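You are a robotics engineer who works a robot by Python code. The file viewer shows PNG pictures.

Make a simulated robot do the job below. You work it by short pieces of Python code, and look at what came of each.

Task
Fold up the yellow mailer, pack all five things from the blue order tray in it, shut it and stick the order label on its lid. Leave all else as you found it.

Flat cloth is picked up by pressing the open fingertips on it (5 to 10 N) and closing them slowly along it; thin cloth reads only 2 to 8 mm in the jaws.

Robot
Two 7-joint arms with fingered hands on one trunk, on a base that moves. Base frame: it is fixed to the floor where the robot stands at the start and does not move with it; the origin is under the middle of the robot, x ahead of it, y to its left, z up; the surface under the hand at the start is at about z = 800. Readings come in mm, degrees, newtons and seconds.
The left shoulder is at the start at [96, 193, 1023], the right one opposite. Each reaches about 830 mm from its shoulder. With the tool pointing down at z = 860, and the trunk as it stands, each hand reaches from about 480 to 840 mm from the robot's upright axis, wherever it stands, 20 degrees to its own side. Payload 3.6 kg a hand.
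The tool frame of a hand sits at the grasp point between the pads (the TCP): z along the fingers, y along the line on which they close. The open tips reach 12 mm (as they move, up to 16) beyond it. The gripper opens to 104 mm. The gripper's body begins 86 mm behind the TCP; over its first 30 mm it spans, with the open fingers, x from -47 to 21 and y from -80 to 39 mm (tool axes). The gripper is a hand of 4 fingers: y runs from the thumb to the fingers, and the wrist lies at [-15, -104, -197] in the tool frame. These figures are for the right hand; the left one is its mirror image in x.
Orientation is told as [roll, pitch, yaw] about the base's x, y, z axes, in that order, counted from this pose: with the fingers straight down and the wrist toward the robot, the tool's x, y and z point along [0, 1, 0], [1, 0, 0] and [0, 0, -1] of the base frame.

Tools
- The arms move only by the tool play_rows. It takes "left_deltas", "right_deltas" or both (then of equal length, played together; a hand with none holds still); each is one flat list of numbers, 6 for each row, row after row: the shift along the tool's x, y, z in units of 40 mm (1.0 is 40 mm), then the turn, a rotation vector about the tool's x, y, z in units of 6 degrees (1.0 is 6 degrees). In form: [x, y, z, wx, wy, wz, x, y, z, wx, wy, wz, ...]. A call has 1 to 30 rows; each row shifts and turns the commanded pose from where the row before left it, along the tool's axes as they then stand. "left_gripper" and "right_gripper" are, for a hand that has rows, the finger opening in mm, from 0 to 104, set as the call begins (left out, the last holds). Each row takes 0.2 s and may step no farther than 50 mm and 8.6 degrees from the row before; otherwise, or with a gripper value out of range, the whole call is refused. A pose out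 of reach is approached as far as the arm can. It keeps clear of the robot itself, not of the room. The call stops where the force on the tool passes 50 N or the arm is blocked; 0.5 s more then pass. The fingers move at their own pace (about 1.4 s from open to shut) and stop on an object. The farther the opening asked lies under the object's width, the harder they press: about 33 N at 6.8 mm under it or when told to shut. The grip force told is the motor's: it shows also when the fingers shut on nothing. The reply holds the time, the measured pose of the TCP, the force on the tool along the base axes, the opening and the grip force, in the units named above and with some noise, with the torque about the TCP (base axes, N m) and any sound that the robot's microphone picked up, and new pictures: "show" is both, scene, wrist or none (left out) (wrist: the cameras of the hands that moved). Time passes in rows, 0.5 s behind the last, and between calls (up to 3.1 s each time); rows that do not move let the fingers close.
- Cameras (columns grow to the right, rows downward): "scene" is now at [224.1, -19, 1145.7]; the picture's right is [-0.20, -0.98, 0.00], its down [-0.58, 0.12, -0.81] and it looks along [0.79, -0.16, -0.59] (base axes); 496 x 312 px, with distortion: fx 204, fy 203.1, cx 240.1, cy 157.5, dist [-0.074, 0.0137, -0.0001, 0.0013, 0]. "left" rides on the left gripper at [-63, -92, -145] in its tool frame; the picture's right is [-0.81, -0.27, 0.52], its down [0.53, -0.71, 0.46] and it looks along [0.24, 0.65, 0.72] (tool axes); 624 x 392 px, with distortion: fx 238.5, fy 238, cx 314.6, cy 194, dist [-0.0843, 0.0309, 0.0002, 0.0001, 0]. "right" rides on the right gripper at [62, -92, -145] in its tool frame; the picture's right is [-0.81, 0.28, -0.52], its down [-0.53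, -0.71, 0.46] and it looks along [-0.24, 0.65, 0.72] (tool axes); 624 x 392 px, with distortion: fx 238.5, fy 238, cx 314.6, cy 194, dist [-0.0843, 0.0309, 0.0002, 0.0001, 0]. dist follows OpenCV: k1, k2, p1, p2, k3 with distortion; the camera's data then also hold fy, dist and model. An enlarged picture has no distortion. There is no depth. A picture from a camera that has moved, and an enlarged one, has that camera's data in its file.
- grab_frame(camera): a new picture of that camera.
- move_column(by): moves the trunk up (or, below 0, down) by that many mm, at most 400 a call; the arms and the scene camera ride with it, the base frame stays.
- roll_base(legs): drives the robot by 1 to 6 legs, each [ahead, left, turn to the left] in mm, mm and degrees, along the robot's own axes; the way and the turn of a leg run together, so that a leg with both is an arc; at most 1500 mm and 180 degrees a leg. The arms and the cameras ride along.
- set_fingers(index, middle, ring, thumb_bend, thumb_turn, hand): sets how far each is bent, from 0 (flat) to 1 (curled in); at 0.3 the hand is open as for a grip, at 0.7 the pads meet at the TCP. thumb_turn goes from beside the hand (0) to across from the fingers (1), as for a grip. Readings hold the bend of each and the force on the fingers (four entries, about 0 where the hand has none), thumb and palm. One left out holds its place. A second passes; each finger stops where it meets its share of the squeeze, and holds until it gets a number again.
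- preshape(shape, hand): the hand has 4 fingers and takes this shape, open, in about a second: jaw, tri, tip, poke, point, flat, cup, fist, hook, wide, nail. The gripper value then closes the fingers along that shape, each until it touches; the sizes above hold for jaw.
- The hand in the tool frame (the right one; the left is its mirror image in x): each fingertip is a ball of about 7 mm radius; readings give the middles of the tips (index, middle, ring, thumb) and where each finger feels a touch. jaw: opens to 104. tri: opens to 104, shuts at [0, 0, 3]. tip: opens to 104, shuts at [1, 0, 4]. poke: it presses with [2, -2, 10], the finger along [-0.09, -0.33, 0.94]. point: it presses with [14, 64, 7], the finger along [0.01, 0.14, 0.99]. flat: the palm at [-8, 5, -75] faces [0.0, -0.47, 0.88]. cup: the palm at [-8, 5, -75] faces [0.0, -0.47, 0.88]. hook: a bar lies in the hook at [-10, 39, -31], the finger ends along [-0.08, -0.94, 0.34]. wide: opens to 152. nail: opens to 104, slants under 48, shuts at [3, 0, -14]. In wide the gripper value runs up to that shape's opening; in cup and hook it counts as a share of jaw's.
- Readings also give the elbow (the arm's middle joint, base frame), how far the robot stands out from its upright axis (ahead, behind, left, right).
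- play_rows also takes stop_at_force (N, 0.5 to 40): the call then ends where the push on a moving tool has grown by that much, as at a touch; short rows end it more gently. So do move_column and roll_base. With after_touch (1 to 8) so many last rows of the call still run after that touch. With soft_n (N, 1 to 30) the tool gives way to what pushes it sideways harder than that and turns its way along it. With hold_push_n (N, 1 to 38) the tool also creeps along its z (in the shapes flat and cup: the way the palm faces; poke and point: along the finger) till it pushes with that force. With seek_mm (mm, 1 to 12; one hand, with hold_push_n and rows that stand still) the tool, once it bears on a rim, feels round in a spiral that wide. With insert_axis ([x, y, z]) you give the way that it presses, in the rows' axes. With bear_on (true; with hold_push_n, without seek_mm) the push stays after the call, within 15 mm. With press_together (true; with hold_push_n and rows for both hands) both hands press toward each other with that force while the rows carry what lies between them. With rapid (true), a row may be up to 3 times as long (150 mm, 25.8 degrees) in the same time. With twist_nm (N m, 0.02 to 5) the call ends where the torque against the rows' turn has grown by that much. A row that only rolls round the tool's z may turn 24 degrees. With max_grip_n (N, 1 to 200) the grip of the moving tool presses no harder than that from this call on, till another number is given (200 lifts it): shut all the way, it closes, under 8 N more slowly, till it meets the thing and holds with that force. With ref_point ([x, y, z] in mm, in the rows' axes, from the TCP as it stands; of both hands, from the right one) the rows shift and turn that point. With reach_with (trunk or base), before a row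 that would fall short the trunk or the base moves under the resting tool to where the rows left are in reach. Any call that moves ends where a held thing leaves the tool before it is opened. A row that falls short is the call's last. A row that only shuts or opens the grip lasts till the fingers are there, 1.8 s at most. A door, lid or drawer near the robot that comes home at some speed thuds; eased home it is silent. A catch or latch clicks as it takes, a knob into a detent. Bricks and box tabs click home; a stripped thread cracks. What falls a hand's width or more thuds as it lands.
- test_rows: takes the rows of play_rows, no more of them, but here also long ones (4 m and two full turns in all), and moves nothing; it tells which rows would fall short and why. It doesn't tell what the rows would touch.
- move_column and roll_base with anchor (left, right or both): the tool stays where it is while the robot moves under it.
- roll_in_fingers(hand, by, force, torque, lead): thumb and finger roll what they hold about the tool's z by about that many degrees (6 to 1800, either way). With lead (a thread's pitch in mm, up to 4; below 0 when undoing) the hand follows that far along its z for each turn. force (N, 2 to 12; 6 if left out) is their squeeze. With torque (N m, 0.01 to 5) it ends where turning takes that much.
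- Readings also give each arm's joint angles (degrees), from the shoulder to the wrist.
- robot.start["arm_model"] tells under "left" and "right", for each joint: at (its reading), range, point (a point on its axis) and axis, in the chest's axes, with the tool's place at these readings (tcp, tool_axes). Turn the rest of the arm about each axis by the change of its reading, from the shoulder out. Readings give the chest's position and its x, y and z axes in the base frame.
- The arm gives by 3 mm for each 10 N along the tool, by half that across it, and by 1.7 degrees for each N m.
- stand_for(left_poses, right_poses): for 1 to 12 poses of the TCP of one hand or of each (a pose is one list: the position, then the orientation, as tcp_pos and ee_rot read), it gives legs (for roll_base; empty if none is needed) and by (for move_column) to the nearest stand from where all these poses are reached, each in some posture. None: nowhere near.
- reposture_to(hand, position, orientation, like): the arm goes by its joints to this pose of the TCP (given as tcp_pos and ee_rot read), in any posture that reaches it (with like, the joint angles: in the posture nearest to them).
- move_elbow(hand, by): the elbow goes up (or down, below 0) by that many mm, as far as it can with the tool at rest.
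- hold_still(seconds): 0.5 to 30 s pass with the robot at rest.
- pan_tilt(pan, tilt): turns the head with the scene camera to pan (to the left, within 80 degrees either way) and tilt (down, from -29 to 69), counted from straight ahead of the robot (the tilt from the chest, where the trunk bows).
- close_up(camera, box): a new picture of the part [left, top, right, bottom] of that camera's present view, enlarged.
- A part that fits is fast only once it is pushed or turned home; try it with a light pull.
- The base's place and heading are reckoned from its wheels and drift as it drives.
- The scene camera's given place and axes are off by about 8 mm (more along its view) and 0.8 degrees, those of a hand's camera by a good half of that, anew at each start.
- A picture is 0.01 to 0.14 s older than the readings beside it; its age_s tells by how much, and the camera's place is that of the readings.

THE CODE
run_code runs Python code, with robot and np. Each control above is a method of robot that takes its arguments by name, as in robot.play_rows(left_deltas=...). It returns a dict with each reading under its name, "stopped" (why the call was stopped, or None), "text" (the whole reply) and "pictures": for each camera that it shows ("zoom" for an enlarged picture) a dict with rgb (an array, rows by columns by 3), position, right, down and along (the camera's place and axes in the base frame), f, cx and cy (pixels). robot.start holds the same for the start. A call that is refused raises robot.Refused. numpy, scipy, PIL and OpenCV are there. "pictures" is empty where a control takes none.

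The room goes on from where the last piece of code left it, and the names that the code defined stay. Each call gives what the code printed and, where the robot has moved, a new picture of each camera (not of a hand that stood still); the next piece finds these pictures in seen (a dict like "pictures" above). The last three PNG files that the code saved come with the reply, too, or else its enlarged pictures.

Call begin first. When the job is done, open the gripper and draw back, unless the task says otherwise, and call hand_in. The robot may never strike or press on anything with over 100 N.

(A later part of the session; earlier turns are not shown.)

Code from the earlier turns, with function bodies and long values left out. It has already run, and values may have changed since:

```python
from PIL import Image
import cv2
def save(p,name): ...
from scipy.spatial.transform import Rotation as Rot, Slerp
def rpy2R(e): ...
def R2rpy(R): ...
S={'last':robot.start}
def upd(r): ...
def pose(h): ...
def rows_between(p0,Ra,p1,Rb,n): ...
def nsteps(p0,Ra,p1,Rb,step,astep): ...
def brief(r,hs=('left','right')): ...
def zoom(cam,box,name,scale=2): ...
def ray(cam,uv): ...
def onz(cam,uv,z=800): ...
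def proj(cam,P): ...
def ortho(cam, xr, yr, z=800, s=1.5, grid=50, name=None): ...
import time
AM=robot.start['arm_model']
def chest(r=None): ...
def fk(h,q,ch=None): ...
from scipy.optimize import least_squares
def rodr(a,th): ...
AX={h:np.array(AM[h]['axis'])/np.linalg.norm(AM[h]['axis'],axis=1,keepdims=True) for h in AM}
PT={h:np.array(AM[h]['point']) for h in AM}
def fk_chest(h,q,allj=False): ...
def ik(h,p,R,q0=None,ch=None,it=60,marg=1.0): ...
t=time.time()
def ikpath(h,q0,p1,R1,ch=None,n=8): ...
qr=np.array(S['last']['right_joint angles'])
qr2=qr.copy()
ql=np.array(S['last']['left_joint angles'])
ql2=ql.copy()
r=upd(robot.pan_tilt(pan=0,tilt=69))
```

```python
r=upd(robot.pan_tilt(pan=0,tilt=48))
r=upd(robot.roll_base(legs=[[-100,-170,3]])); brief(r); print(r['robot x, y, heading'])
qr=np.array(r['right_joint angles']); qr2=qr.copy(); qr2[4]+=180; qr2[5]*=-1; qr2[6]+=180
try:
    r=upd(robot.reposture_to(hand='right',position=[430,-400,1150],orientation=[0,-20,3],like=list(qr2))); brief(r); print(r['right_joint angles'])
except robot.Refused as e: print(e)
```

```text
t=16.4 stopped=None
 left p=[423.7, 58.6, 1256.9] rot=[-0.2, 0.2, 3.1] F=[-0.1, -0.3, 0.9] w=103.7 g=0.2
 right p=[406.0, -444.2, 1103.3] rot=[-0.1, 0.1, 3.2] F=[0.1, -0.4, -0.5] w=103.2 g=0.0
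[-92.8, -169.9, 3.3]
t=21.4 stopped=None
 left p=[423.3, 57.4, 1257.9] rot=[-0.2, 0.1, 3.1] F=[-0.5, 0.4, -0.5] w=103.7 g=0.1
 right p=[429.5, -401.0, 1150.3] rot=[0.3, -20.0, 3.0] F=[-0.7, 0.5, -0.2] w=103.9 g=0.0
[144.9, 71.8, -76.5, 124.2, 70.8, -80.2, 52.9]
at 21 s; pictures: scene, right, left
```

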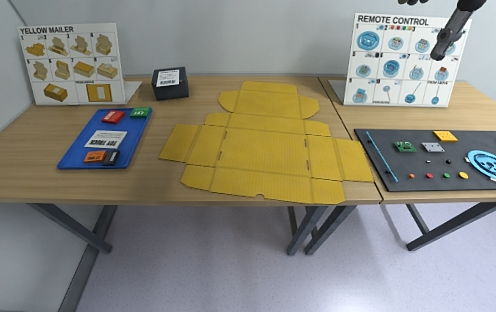

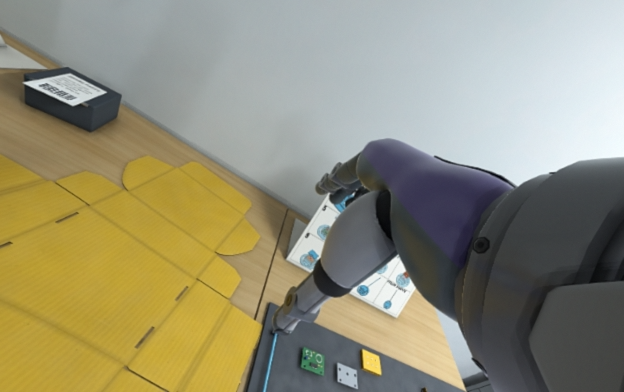

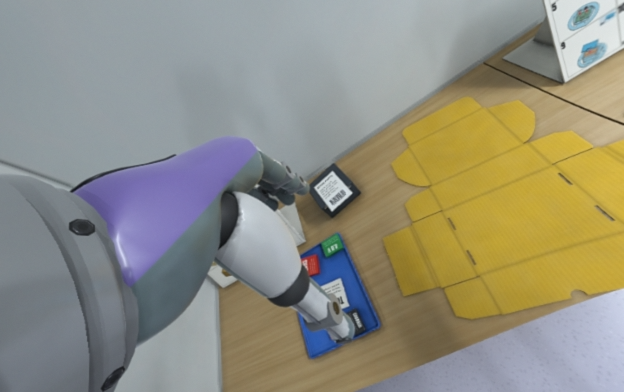

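```python
def asR(e): 
    e=np.array(e,float); return e if e.shape==(3,3) else rpy2R(e)
def plan(targets,step=30,astep=6,start=None):
    # targets: {hand:[(p,R),...]} same number of waypoints
    hs=list(targets); cur={h:(start[h] if start else pose(h)) for h in hs}; rows={h:[] for h in hs}
    for k in range(len(targets[hs[0]])):
        tg={h:(np.array(targets[h][k][0],float) if targets[h][k][0] is not None else cur[h][0], asR(targets[h][k][1]) if targets[h][k][1] is not None else cur[h][1]) for h in hs}
        n=max(nsteps(*cur[h],*tg[h],step,astep) for h in hs)
        for h in hs:
            rows[h]+=rows_between(*cur[h],*tg[h],n); cur[h]=tg[h]
    return rows
LOG=[]
def play(rows,quiet=False,**kw):
    hs=list(rows); n=len(rows[hs[0]]); r=None
    for i in range(0,n,30):
        a={h+'_deltas':[float(x) for x in sum(rows[h][i:i+30],[])] for h in hs}
        r=upd(robot.play_rows(**a,**kw)); LOG.append(r['text'])
        if r['stopped']: break
    if not quiet: brief(r,hs)
    return r
def wp(x): return x if isinstance(x,list) else [x]
def go(left=None,right=None,step=30,astep=6,quiet=False,**kw):
    t={h:wp(v) for h,v in (('left',left),('right',right)) if v is not None}
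    return play(plan(t,step,astep),quiet,**kw)
def test(left=None,right=None,step=60,astep=15):
    t={h:wp(v) for h,v in (('left',left),('right',right)) if v is not None}
    rows=plan(t,step,astep)
    r=robot.test_rows(**{h+'_deltas':[float(x) for x in sum(rows[h][:30],[])] for h in rows}); print(r['text']); return r
def grab(c): return robot.grab_frame(camera=c)['pictures'][c]
CAL=[]
def calshot(cs):
    robot.hold_still(seconds=0.5)
    for c in cs: CAL.append((c,grab(c)))
seq=[(([450,40,1050],[0,0,3]),([450,-400,1050],[0,0,3])),
     (([420,-10,980],[0,15,-25]),([420,-380,980],[0,15,25])),
     (([520,-40,960],[-20,10,-45]),([500,-380,960],[20,10,45])),
     (([400,-60,960],[15,-15,10]),([400,-330,960],[-15,-15,-10])),
     (([600,0,1000],[-10,25,-60]),([580,-400,1000],[10,25,60])),
     (([380,20,930],[0,-20,-35]),([380,-420,930],[0,-20,35]))]
for L,Rr in seq:
    go(left=L,right=Rr); calshot(['left','right'])
    if len(CAL)==2: calshot(['scene'])
sheet=np.vstack([np.hstack([cv2.resize(CAL[i][1]['rgb'],(416,261)) for i in idx]) for idx in ([0,3,5],[7,9,11],[1,4,6],[8,10,12])]); save(sheet,'a.png')
```

```text
t=24.2 stopped=None
 left p=[450.4, 39.8, 1048.9] rot=[-0.2, 0.1, 3.1] F=[0.5, 0.7, -0.2] w=103.7 g=0.0
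 right p=[450.2, -399.5, 1049.1] rot=[-0.2, 0.0, 2.9] F=[-0.7, -0.2, -0.3] w=103.9 g=0.1
  left joints allow a turn about the tool's z of: [130.0, -140.0] | right joints allow a turn about the tool's z of: [150.0, -130.0]
t=27.0 stopped=None
 left p=[421.1, -9.0, 981.4] rot=[0.5, 15.0, -24.9] F=[0.3, 0.6, -0.9] w=103.7 g=0.1
 right p=[420.0, -381.7, 980.2] rot=[-0.3, 15.1, 24.7] F=[-0.3, -0.1, -0.8] w=103.9 g=0.0
  left joints allow a turn about the tool's z of: [110.0, -140.0] | right joints allow a turn about the tool's z of: [150.0, -110.0]
t=29.2 stopped=None
 left p=[518.7, -41.2, 959.6] rot=[-20.1, 10.0, -45.0] F=[1.0, -0.3, -0.8] w=103.7 g=0.0
 right p=[499.9, -377.5, 960.9] rot=[20.0, 9.6, 45.1] F=[-0.4, 0.2, -0.6] w=103.9 g=0.1
  left joints allow a turn about the tool's z of: [30.0, -120.0] | right joints allow a turn about the tool's z of: [140.0, -40.0]
t=32.5 stopped=None
 left p=[399.6, -58.6, 960.9] rot=[14.3, -15.2, 9.4] F=[0.1, 6.3, -1.4] w=103.7 g=0.1
 right p=[400.0, -330.6, 960.2] rot=[-14.4, -14.6, -9.4] F=[-0.6, -6.3, 0.6] w=103.9 g=0.0
  left joints allow a turn about the tool's z of: [260.0, -20.0] | right joints allow a turn about the tool's z of: [20.0, -260.0]
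t=36.5 stopped=None
 left p=[568.8, -7.1, 992.4] rot=[-2.5, 21.9, -46.3] F=[0.0, -0.3, 0.3] w=103.7 g=0.1
 right p=[554.0, -391.3, 993.5] rot=[3.0, 22.3, 47.5] F=[1.0, 0.4, 0.0] w=103.9 g=0.2
  left hand out of reach, approached as far as the arm can: row 12 (row 12: the arm is stretched; short by 3.0 mm and 1.0 degrees) | left joints allow a turn about the tool's z of: [0.0, -100.0] | right joints allow a turn about the tool's z of: [130.0, -10.0]
t=39.4 stopped=None
 left p=[380.1, 20.3, 929.8] rot=[0.1, -20.2, -35.2] F=[0.9, 0.6, 0.2] w=103.7 g=0.0
 right p=[380.5, -419.5, 931.9] rot=[-0.1, -20.2, 34.9] F=[0.3, 0.0, -0.5] w=103.9 g=0.1
  left joints allow a turn about the tool's z of: [0.0, -130.0] | right joints allow a turn about the tool's z of: [0.0, 0.0]
at 40 s; pictures: scene, right, left, a.png
```

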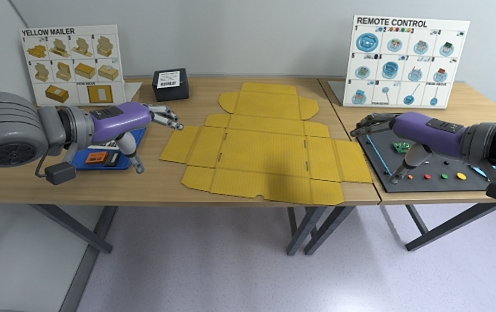

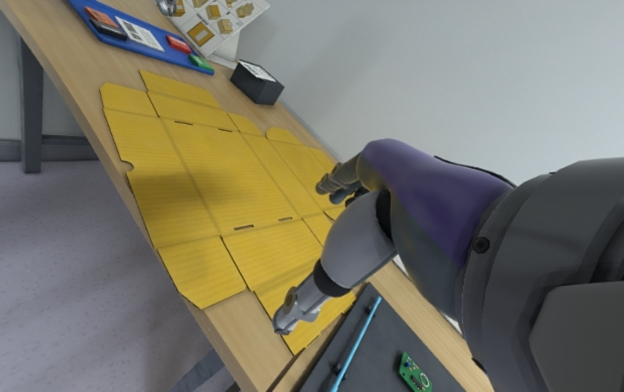

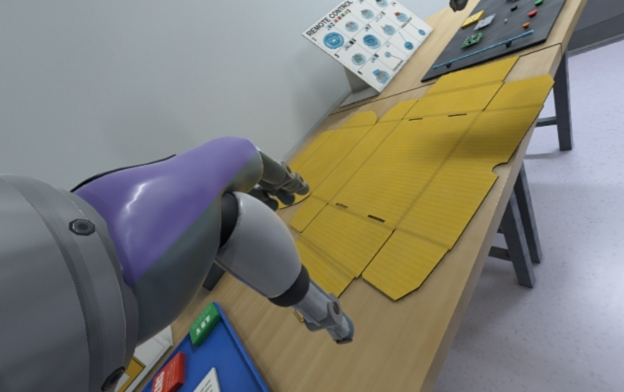

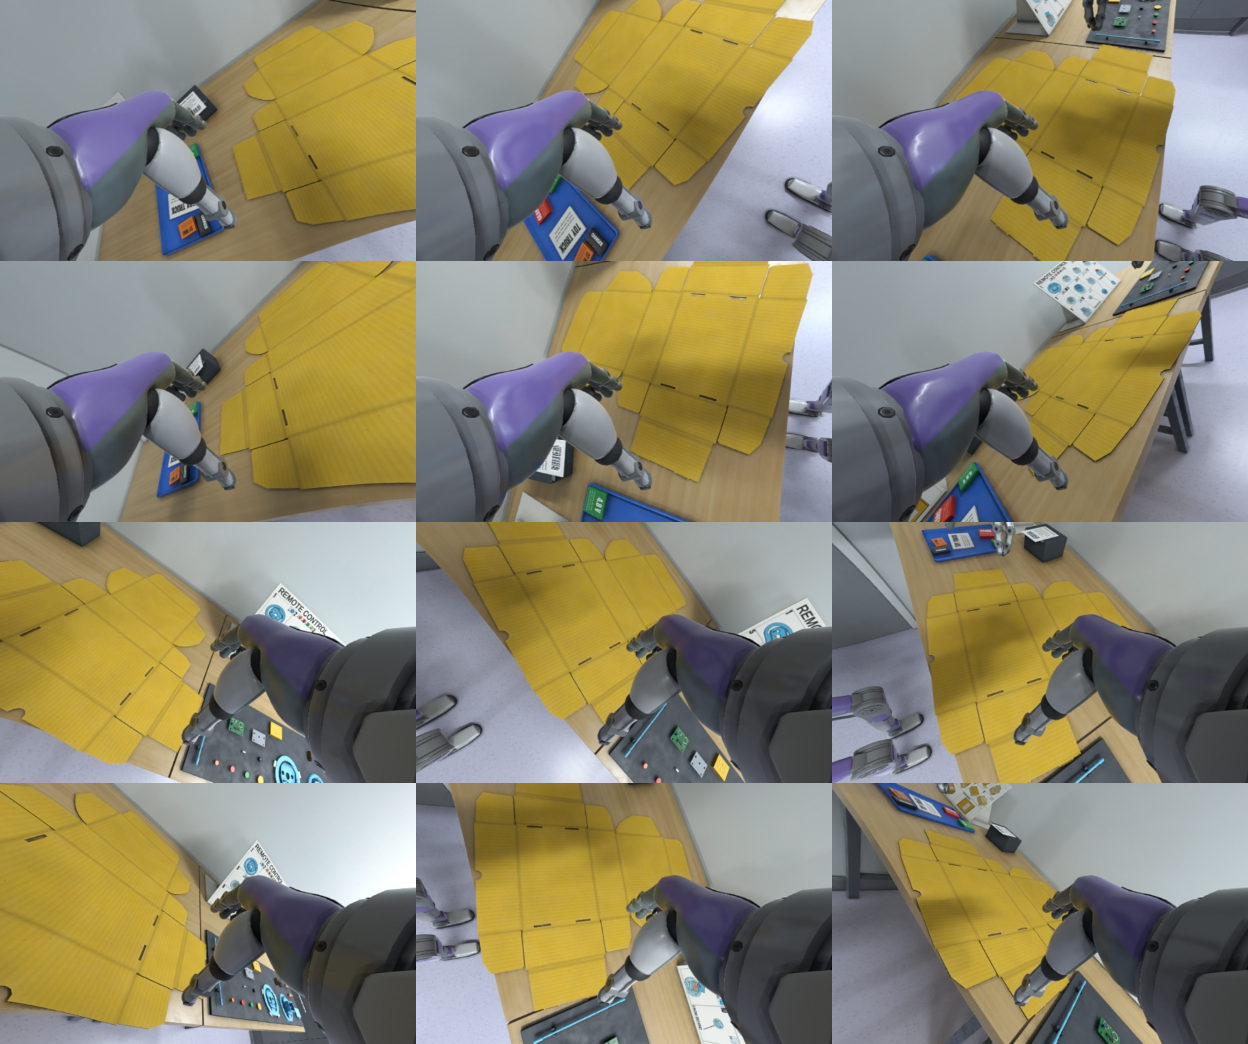

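```python
print(CAL[7][1]['position'],CAL[8][1]['position'])
XR=(320,940);YR=(-520,110)
O=[ortho(c,XR,YR,z=802,s=1.0,grid=0) for _,c in CAL]
sheet=np.vstack([np.hstack([cv2.resize(O[i],(420,413)) for i in idx]) for idx in ([0,3,5],[7,9,2],[1,4,6],[8,10,12])]); save(sheet,'a.png')
ortho(CAL[9][1],XR,YR,z=802,s=1.6,name='b.png');ortho(CAL[10][1],XR,YR,z=802,s=1.6,name='c.png');
```

```text
[ 296.7 -174.3 1056.8] [ 296.1 -215.7 1058.8]
at 40 s; pictures: a.png, b.png, c.png
```

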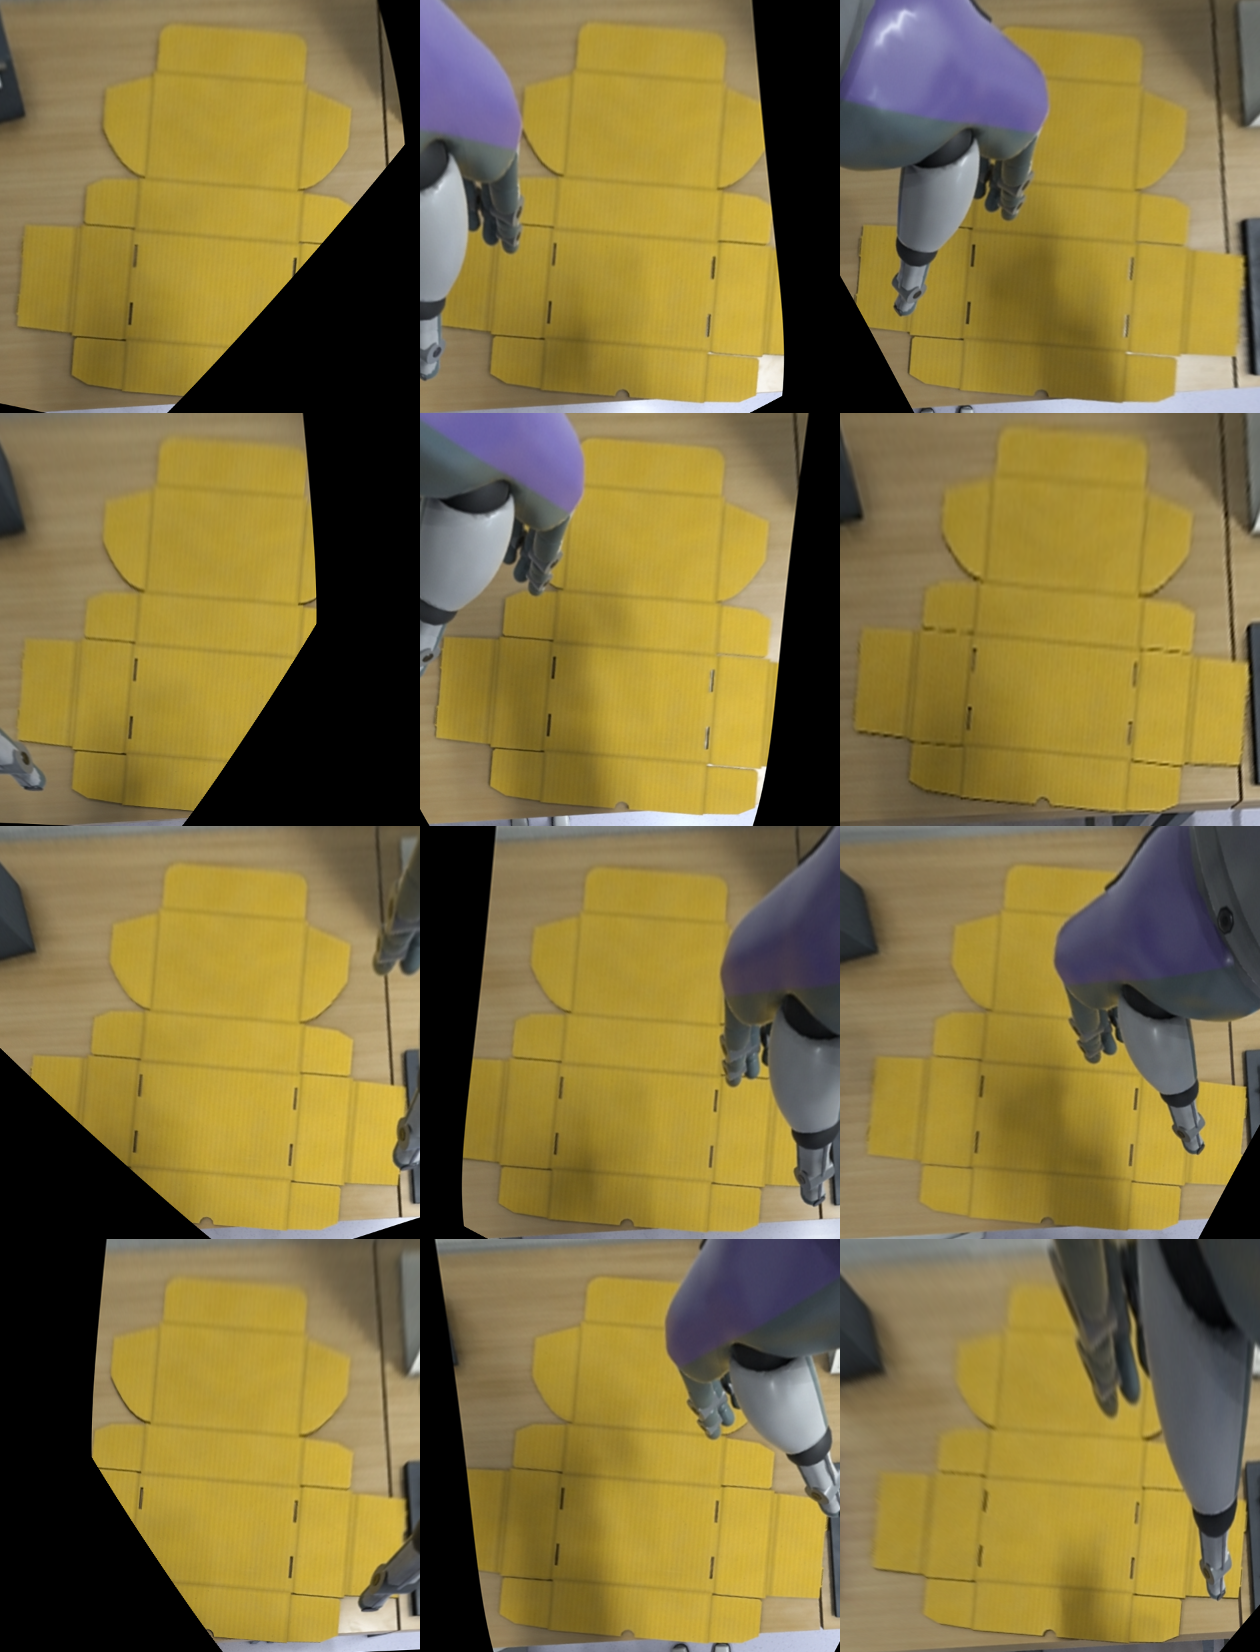

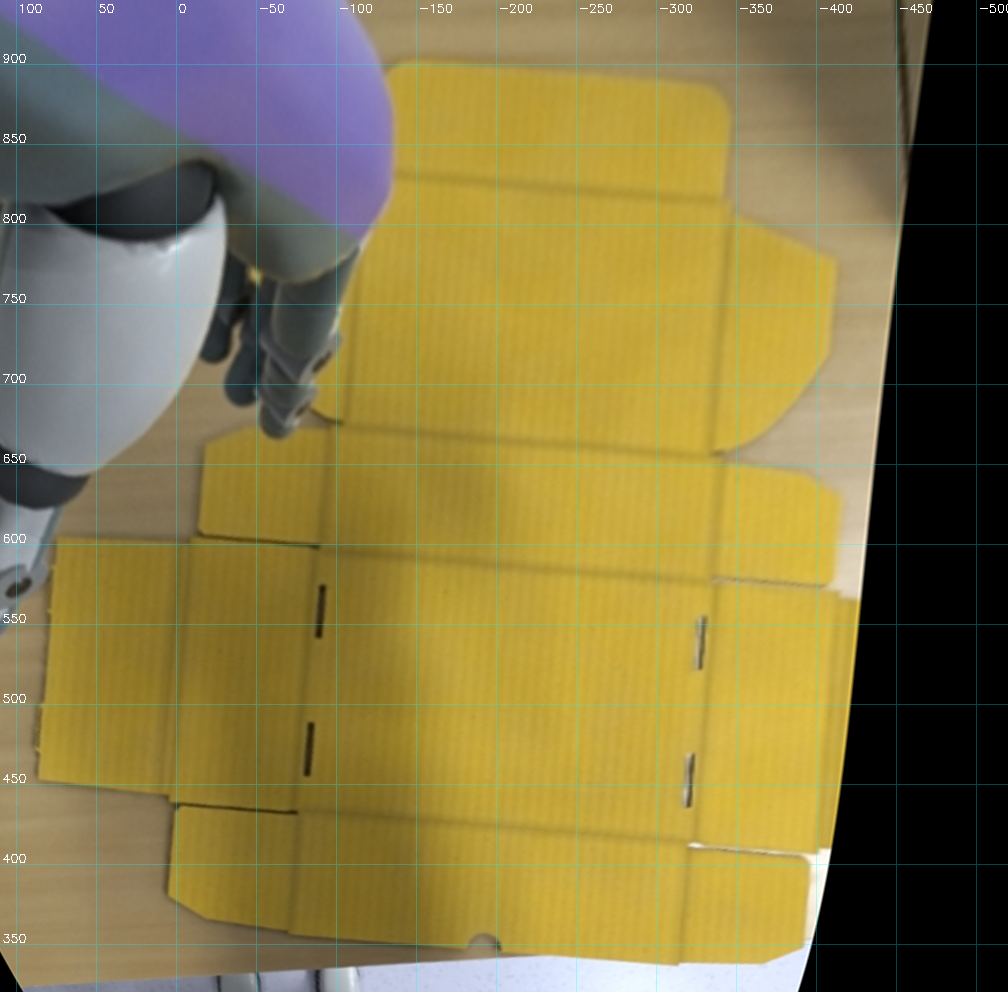

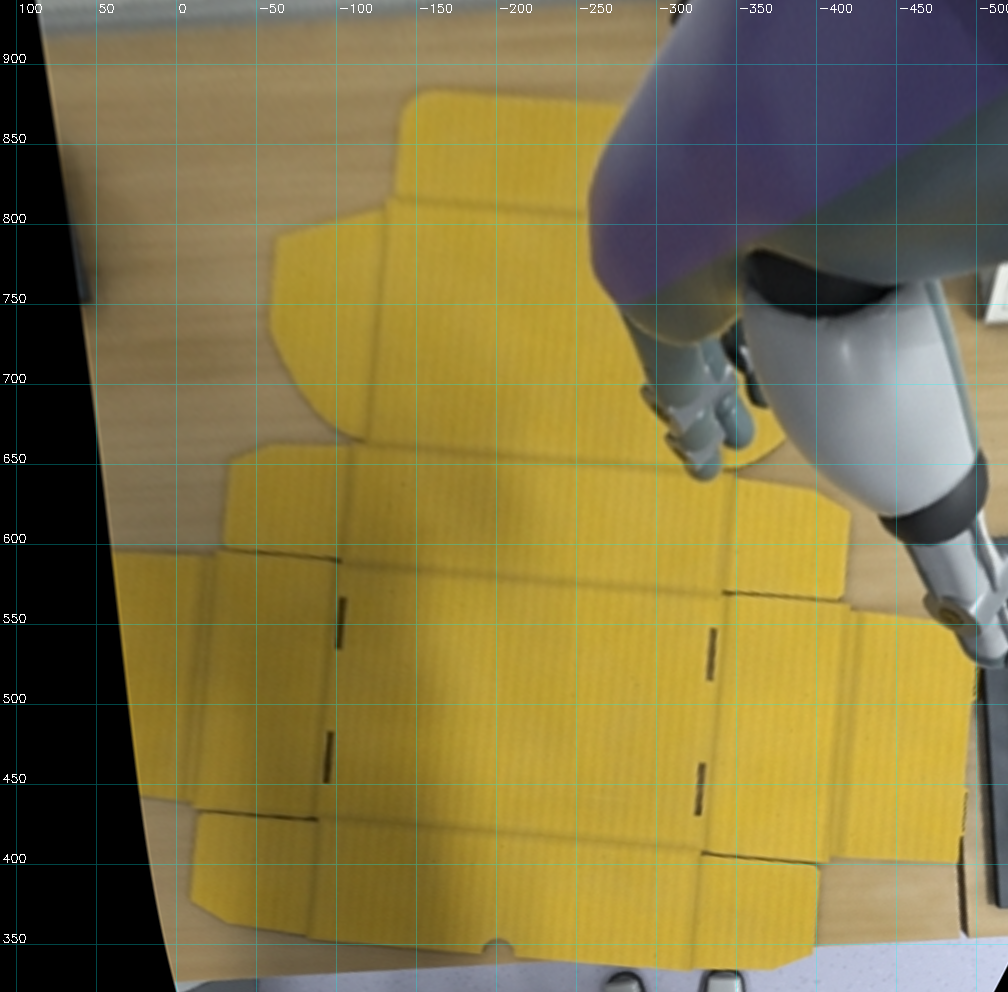

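```python
for pan,tilt in ((-15,40),(15,55)):
    go(left=([380,120,1000],[0,-20,-15]),right=([380,-500,1000],[0,-20,15]),quiet=True) if pan<0 else None
    upd(robot.pan_tilt(pan=pan,tilt=tilt)); robot.hold_still(seconds=0.5)
    s_=grab('scene'); uv=proj(s_,[[330,100,800],[330,-510,800],[920,100,800],[920,-510,800]])
    box=[int(max(0,uv[:,0].min())),int(max(0,uv[:,1].min())),int(min(496,uv[:,0].max())),int(min(312,uv[:,1].max()))]
    CAL.append(('scene',robot.close_up(camera='scene',box=box)['pictures']['zoom']))
upd(robot.pan_tilt(pan=0,tilt=48)); robot.hold_still(seconds=0.5)
CAL.append(('scene',robot.close_up(camera='scene',box=[150,70,380,215])['pictures']['zoom']))
def feat(im):
    f=np.log(im.astype(np.float32)+10)
    g=cv2.GaussianBlur(f,(0,0),1.3)-cv2.GaussianBlur(f,(0,0),7)
    ch=(f[...,0]-f[...,2]); ch=cv2.GaussianBlur(ch,(0,0),1.3)
    return np.dstack([g[...,1]*2.5,ch*0.6]).astype(np.float32)
O=[ortho(c,XR,YR,z=802,s=1.0,grid=0) for _,c in CAL]; F=[feat(o) for o in O]
ref=len(CAL)-1
pts9=[(558,-91),(472,-83),(539,-327),(453,-320),(433,-75),(412,-320),(598,-89),(578,-335),(657,-335),(677,-100),(355,-192),(453,86),(603,74),(440,2),(602,-12),(373,0),(660,-22),(778,-411),(815,-344),(885,-340),(640,-408),(574,-412),(406,-398),(825,-122),(895,-132),(808,-50),(410,-485),(568,-500)]
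# locate in scene reference by overall shift
def match(Fa,pa,Fb,pb,hw=18,sr=22):
    a=np.round([YR[1]-pa[1],XR[1]-pa[0]]).astype(int); b=np.round([YR[1]-pb[1],XR[1]-pb[0]]).astype(int)
    if min(a)<hw or a[0]+hw>=Fa.shape[1] or a[1]+hw>=Fa.shape[0]: return None
    T=Fa[a[1]-hw:a[1]+hw+1,a[0]-hw:a[0]+hw+1]
    x0=max(0,b[0]-hw-sr);y0=max(0,b[1]-hw-sr); W=Fb[y0:b[1]+hw+sr+1,x0:b[0]+hw+sr+1]
    if W.shape[0]<2*hw+3 or W.shape[1]<2*hw+3: return None
    m=cv2.matchTemplate(W,T,cv2.TM_CCOEFF_NORMED); _,mx,_,(u,v)=cv2.minMaxLoc(m)
    if u in(0,m.shape[1]-1) or v in (0,m.shape[0]-1): return None
    du=0.5*(m[v,u-1]-m[v,u+1])/(m[v,u-1]-2*mx+m[v,u+1]); dv=0.5*(m[v-1,u]-m[v+1,u])/(m[v-1,u]-2*mx+m[v+1,u])
    return np.array([XR[1]-(y0+v+dv+hw),YR[1]-(x0+u+du+hw)]),mx
OBS=[]
refs=[9,0,4,6,ref]
for j,p in enumerate(pts9):
    best=None
    for rf in refs:
        ob=[]
        for i in range(len(CAL)):
            m=match(F[rf],p,F[i],p)
            if m and m[1]>0.75: ob.append((i,j,proj(CAL[i][1],[*m[0],802])[0]))
        if best is None or len(ob)>len(best): best=ob
    if len(best)>=4: OBS+=best
print(len(OBS),np.bincount([o[0] for o in OBS]))
names=['left','right','scene']
def corr(cam,d):
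    c=dict(cam); A=np.stack([cam['right'],cam['down'],cam['along']],1)
    U,_,Vt=np.linalg.svd(A); A=U@Vt
    c['position']=np.array(cam['position'])+A@d[:3]; B=A@Rot.from_rotvec(np.radians(d[3:6])).as_matrix()
    c['right'],c['down'],c['along']=B[:,0],B[:,1],B[:,2]; return c
def resid(x,raw=False):
    D=x[:18].reshape(3,6); z=x[18]; P=x[19:].reshape(-1,2); out=[]
    for i in range(len(CAL)):
        ob=[o for o in OBS if o[0]==i]
        if not ob: continue
        c=corr(CAL[i][1],D[names.index(CAL[i][0])]); Q=onz(c,[o[2] for o in ob],z)[:,:2]
        out.append((Q-P[[o[1] for o in ob]]).ravel()*(0.3 if i in(7,8,11,12,2) else 1))
    if raw: return out
    return np.r_[np.concatenate(out),(D/np.array([[4,4,4,.45,.45,.45]]*2+[[7,7,9,.8,.8,.8]])).ravel(),(z-802)/10,(P-np.array(pts9)).ravel()*1e-3]
x0=np.r_[np.zeros(18),802,np.array(pts9,float).ravel()]
sol=least_squares(resid,x0,loss='soft_l1',f_scale=1.0)
np.set_printoptions(precision=2); print(sol.x[:18].reshape(3,6),sol.x[18]); print([round(float(np.median(abs(o))),2) for o in resid(sol.x,True)]); np.set_printoptions(precision=1)
```

```text
323 [18 22 25 17 16 16 19 14 17 19 20 19 17 28 28 28]
[[ 0.9  -5.45  0.53 -0.07  0.14  0.43]
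 [ 3.99 -1.53 -6.68  0.33  0.29  0.34]
 [-0.46  3.74  0.04 -0.24  0.27 -0.09]] 802.9750051918907
[0.48, 0.24, 0.34, 0.66, 0.55, 0.74, 0.58, 0.16, 0.67, 0.69, 0.71, 0.4, 0.37, 0.21, 0.35, 0.21]
at 47 s; pictures: scene, right, left, 057_zoom.png, 061_zoom.png, 064_zoom.png
```

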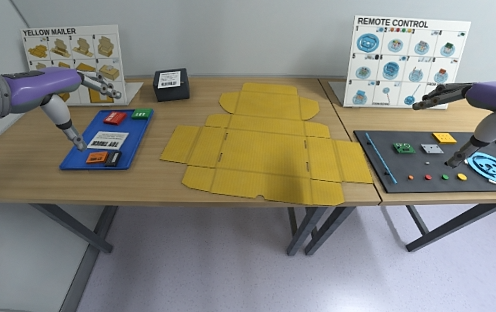

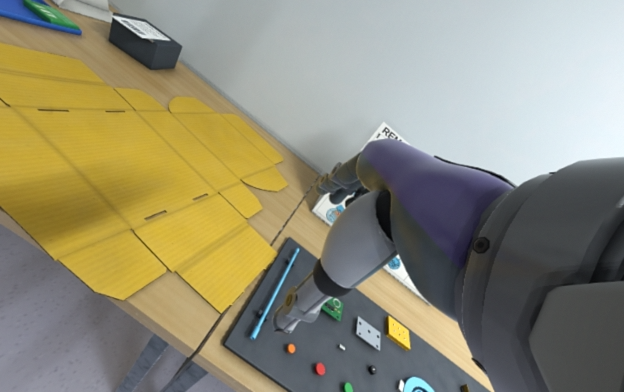

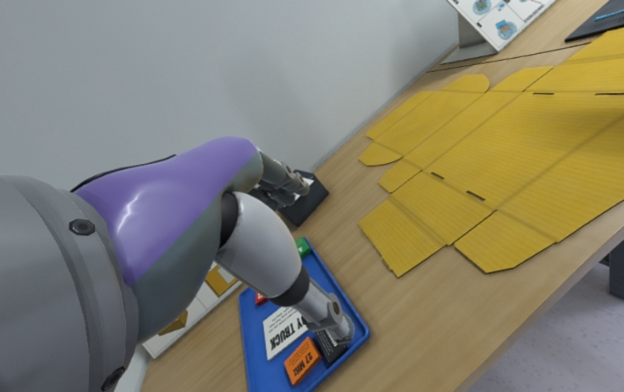

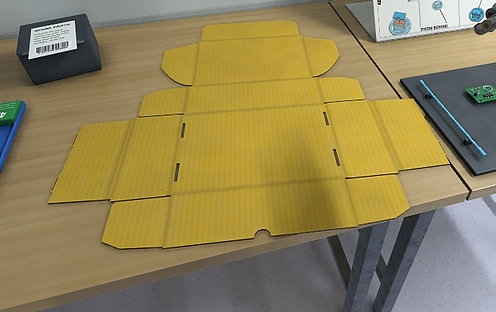

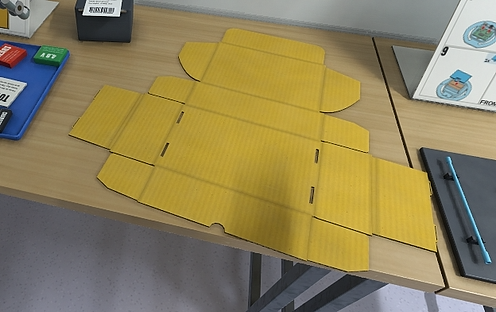

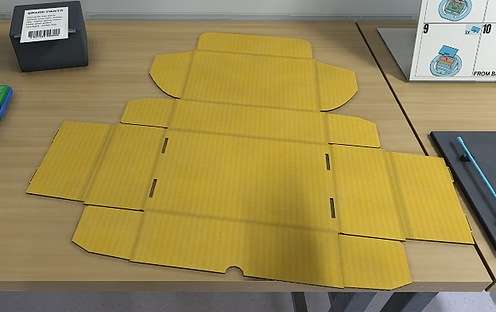

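```python
DC={n:sol.x[:18].reshape(3,6)[i] for i,n in enumerate(names)}
def grab(c): return corr(robot.grab_frame(camera=c)['pictures'][c],DC[c])
def zoom(cam,box,name=None,scale=2):
    z=corr(robot.close_up(camera=cam,box=[float(b) for b in box])['pictures']['zoom'],DC[cam])
    if name:
        im=Image.fromarray(z['rgb']); 
        if scale!=1: im=im.resize((int(im.width*scale),int(im.height*scale)),Image.BICUBIC)
        im.save(name)
    return z
def zoom_at(cam,P,rad,name=None,scale=2,base=None):
    c=base or grab(cam); P=np.array(P,float); uv=proj(c,P)[0]; d=(P-c['position'])@c['along']
    H,W=c['rgb'].shape[:2]; hw=rad*c['f']/d; hh=hw*H/W
    hw=min(hw,W/2);hh=min(hh,H/2)
    u=np.clip(uv[0],hw,W-hw); v=np.clip(uv[1],hh,H-hh)
    return zoom(cam,[max(0,u-hw),max(0,v-hh),min(W,u+hw),min(H,v+hh)],name,scale)
def Rz(a): return Rot.from_euler('z',a,degrees=True).as_matrix()
def ortho2(cams,o,yaw,ur,vr,z=803,s=2,grid=20,name=None):
    us=np.arange(ur[1],ur[0],-1/s); vs=np.arange(vr[1],vr[0],-1/s)
    U,V=np.meshgrid(us,vs,indexing='ij'); P=np.stack([U.ravel(),V.ravel(),np.zeros(U.size)],1)@Rz(yaw).T+[o[0],o[1],z]
    acc=np.zeros(U.shape+(3,)); w=np.zeros(U.shape)+1e-9
    for cam in cams:
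        uv=proj(cam,P).reshape(U.shape+(2,)).astype(np.float32); H,W=cam['rgb'].shape[:2]
        m=np.clip(np.minimum(np.minimum(uv[...,0],W-1-uv[...,0]),np.minimum(uv[...,1],H-1-uv[...,1])),0,20)
        acc+=cv2.remap(cam['rgb'],uv[...,0],uv[...,1],cv2.INTER_CUBIC)*m[...,None]; w+=m
    im=(acc/w[...,None]).astype(np.uint8)
    if grid:
        ov=im.copy()
        gx=range(int(np.ceil(ur[0]/grid))*grid,int(ur[1])+1,grid); gy=range(int(np.ceil(vr[0]/grid))*grid,int(vr[1])+1,grid)
        for x in gx: v=int(round((ur[1]-x)*s)); cv2.line(ov,(0,v),(im.shape[1],v),(0,255,255),1)
        for y in gy: u=int(round((vr[1]-y)*s)); cv2.line(ov,(u,0),(u,im.shape[0]),(0,255,255),1)
        im=cv2.addWeighted(im,0.75,ov,0.25,0)
        for x in gx: v=int(round((ur[1]-x)*s)); cv2.putText(im,str(x),(2,v-2),0,0.4,(255,255,255),1)
        for y in gy: u=int(round((vr[1]-y)*s)); cv2.putText(im,str(y),(u+2,12),0,0.4,(255,255,255),1)
    if name: Image.fromarray(im).save(name)
    return im
PF=sol.x[19:].reshape(-1,2); print(PF[:4]); 
o0=PF[:4].mean(0); d=(PF[0]+PF[1]-PF[2]-PF[3])/2; yaw0=np.degrees(np.arctan2(-d[0],d[1])); print(o0,yaw0,np.linalg.norm(d))
b=grab('scene'); tiles=[]
for u in (-110,0,110,220,330):
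    for v in (-220,-75,75,220):
        tiles.append(zoom_at('scene',np.r_[o0,803]+Rz(yaw0)@[u,v,0],115,base=b))
ortho2(tiles,o0,yaw0,(-180,180),(-10,310),s=3.2,name='a.png');
ortho2(tiles,o0,yaw0,(-180,180),(-310,10),s=3.2,name='b.png');
ortho2(tiles,o0,yaw0,(140,410),(-210,210),s=2.8,name='c.png');
```

```text
[[ 557.8  -95.9]
 [ 471.7  -87.5]
 [ 544.8 -326.3]
 [ 452.  -323.9]]
[ 506.6 -208.4] -4.004797669709215 234.00350619207643
at 47 s; pictures: a.png, b.png, c.png
```

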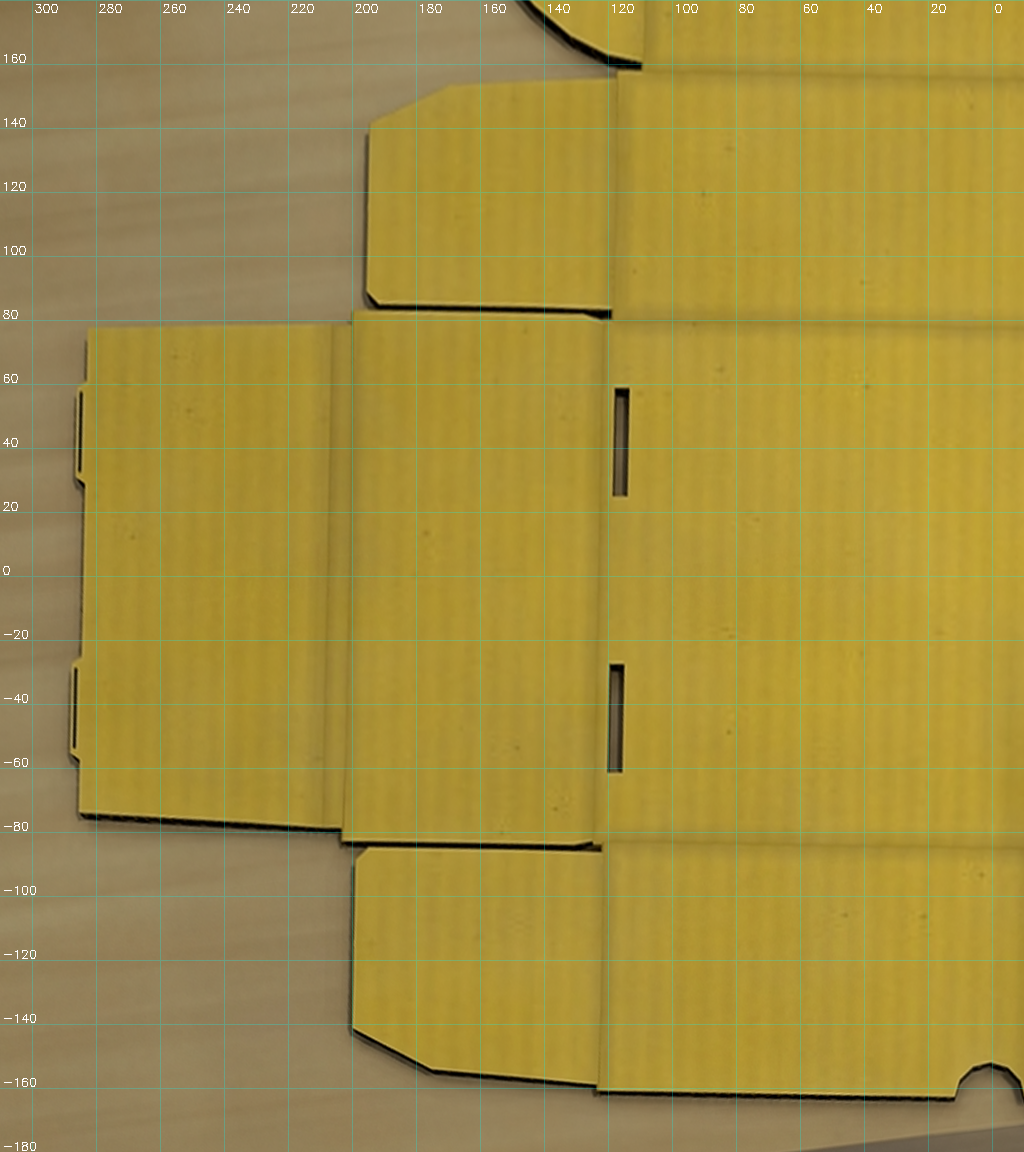

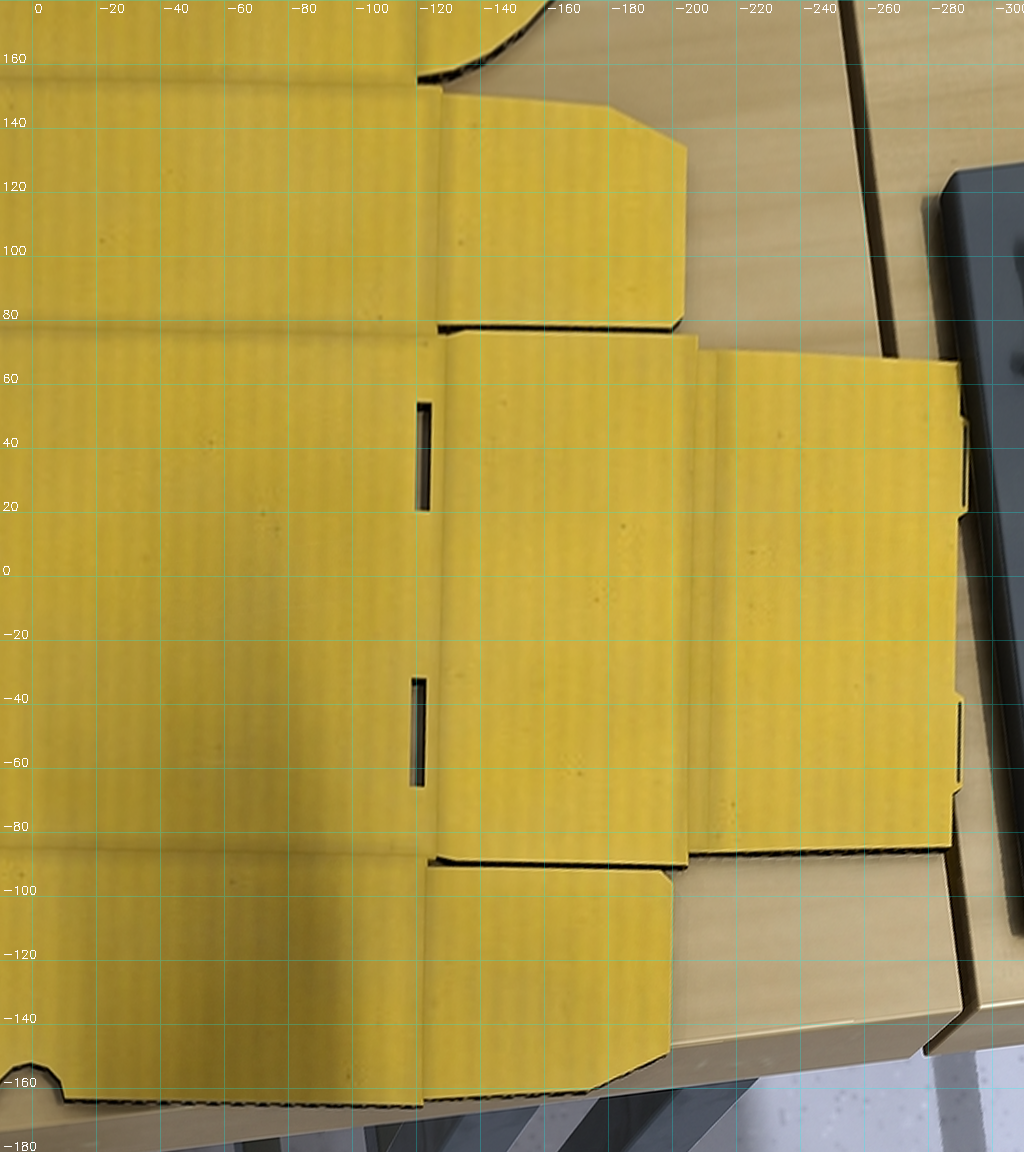

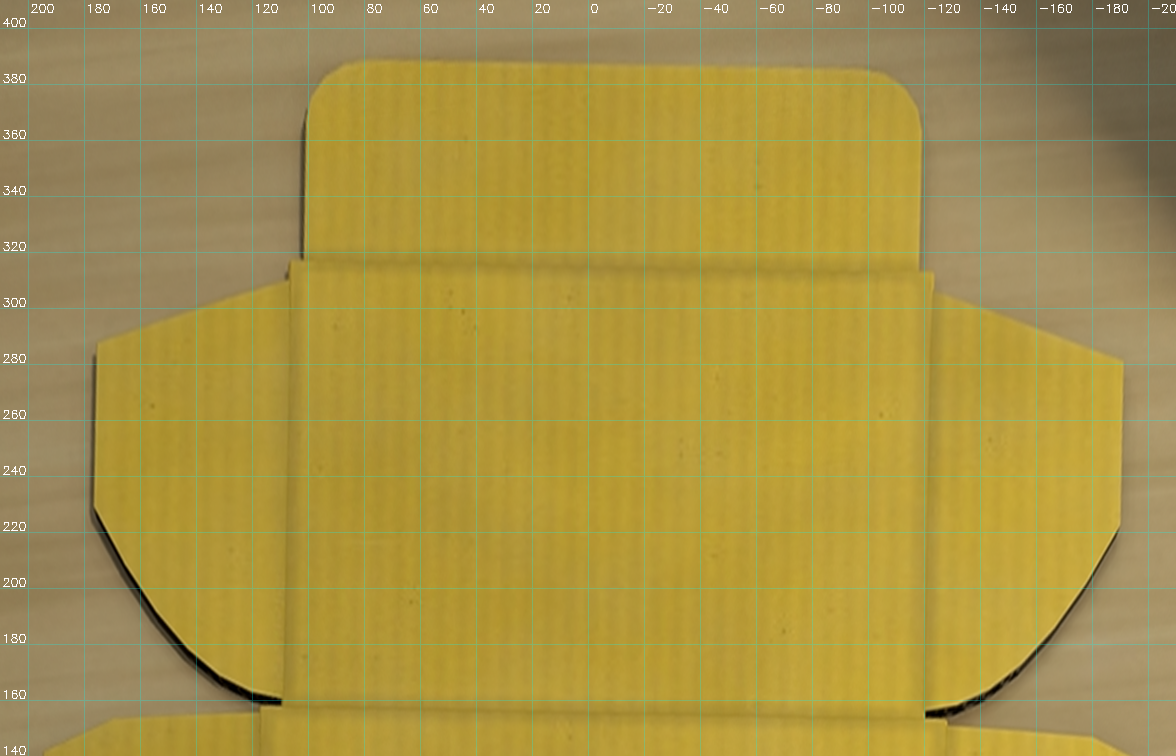

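```python
go(right=([450,-230,1000],[0,0,60]),quiet=True)
robot.hold_still(seconds=0.5)
def sideview(h,shape,grip=None):
    r=upd(robot.preshape(shape=shape,hand=h))
    if grip is not None:
        r=upd(robot.play_rows(**{h+'_deltas':[0]*6*3,h+'_gripper':grip}))
    print(shape,grip,r[h+'_fingertips'],r[h+'_bend'],r[h+'_grip_width'])
    p,R=pose(h); z=zoom_at('scene',p+R@[0,0,-50],170)
    im=z['rgb'].copy()
    for t in r[h+'_fingertips']:
        uv=proj(z,p+R@np.array(t))[0]; cv2.circle(im,tuple(np.round(uv).astype(int)),2,(255,0,0),-1)
    cv2.putText(im,shape+' '+str(grip),(5,20),0,0.6,(255,255,255),2)
    return im
go(right=([430,-190,1130],[25,0,85]))
ims=[sideview('right',*a) for a in (('jaw',None),('jaw',10),('point',None),('poke',None),('flat',None),('hook',None),('nail',45),('nail',10),('tip',20))]
save(np.vstack([np.hstack(ims[i:i+3]) for i in (0,3,6)]),'a.png')
```

```text
t=51.2 stopped=None
 right p=[428.4, -191.1, 1132.2] rot=[24.6, -0.2, 85.5] F=[-0.3, 0.1, -0.2] w=103.9 g=0.1
  right joints allow a turn about the tool's z of: [150.0, -20.0]
jaw None [[6.0, 58.3, 3.4], [-11.4, 58.8, 3.8], [-27.4, 59.6, -0.5], [0.0, -59.1, 1.3]] [0.3, 0.3, 0.3, 0.3, 0.97] 103.9
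jaw 10 [[6.0, 12.3, 3.9], [-11.3, 11.9, 4.4], [-26.9, 13.4, 0.1], [0.4, -13.3, 3.6]] [0.67, 0.66, 0.66, 0.67, 1.0] 8.9
point None [[14.1, 64.4, -0.9], [-10.2, -6.9, -54.8], [-24.6, -10.0, -58.6], [19.1, 33.7, -25.8]] [0.27, 0.99, 0.97, 1.0, 0.63] 0.2
poke None [[2.9, 2.9, 3.1], [-9.0, -3.5, -44.9], [-24.3, -7.6, -50.5], [10.1, 1.8, -38.9]] [0.71, 0.91, 0.92, 1.0, 0.96] 0.2
flat None [[10.9, 93.6, -22.2], [-11.1, 99.9, -13.2], [-32.4, 89.0, -15.8], [44.0, 54.1, -46.2]] [0.02, 0.05, 0.08, 0.74, 0.24] 96.1
hook None [[8.4, 36.0, -14.7], [-10.2, 39.9, -7.4], [-28.8, 32.9, -14.3], [49.3, 50.6, -42.9]] [0.56, 0.48, 0.56, 0.34, 0.13] 39.9
nail 45 [[0.3, 30.3, -13.9], [-9.1, -4.1, -47.0], [-25.3, -6.8, -56.0], [1.1, -29.4, -14.8]] [0.62, 0.93, 0.95, 0.4, 1.0] 44.8
nail 10 [[2.4, 12.2, -13.4], [-9.1, -4.1, -47.0], [-25.5, -7.1, -54.9], [1.1, -12.7, -15.3]] [0.74, 0.93, 0.95, 0.5, 1.0] 10.1
tip 20 [[0.6, 17.4, 3.9], [-9.1, -4.1, -47.0], [-25.5, -7.1, -54.9], [-0.1, -16.8, 3.2]] [0.62, 0.93, 0.95, 0.62, 1.0] 19.5
at 70 s; pictures: scene, right, a.png
```

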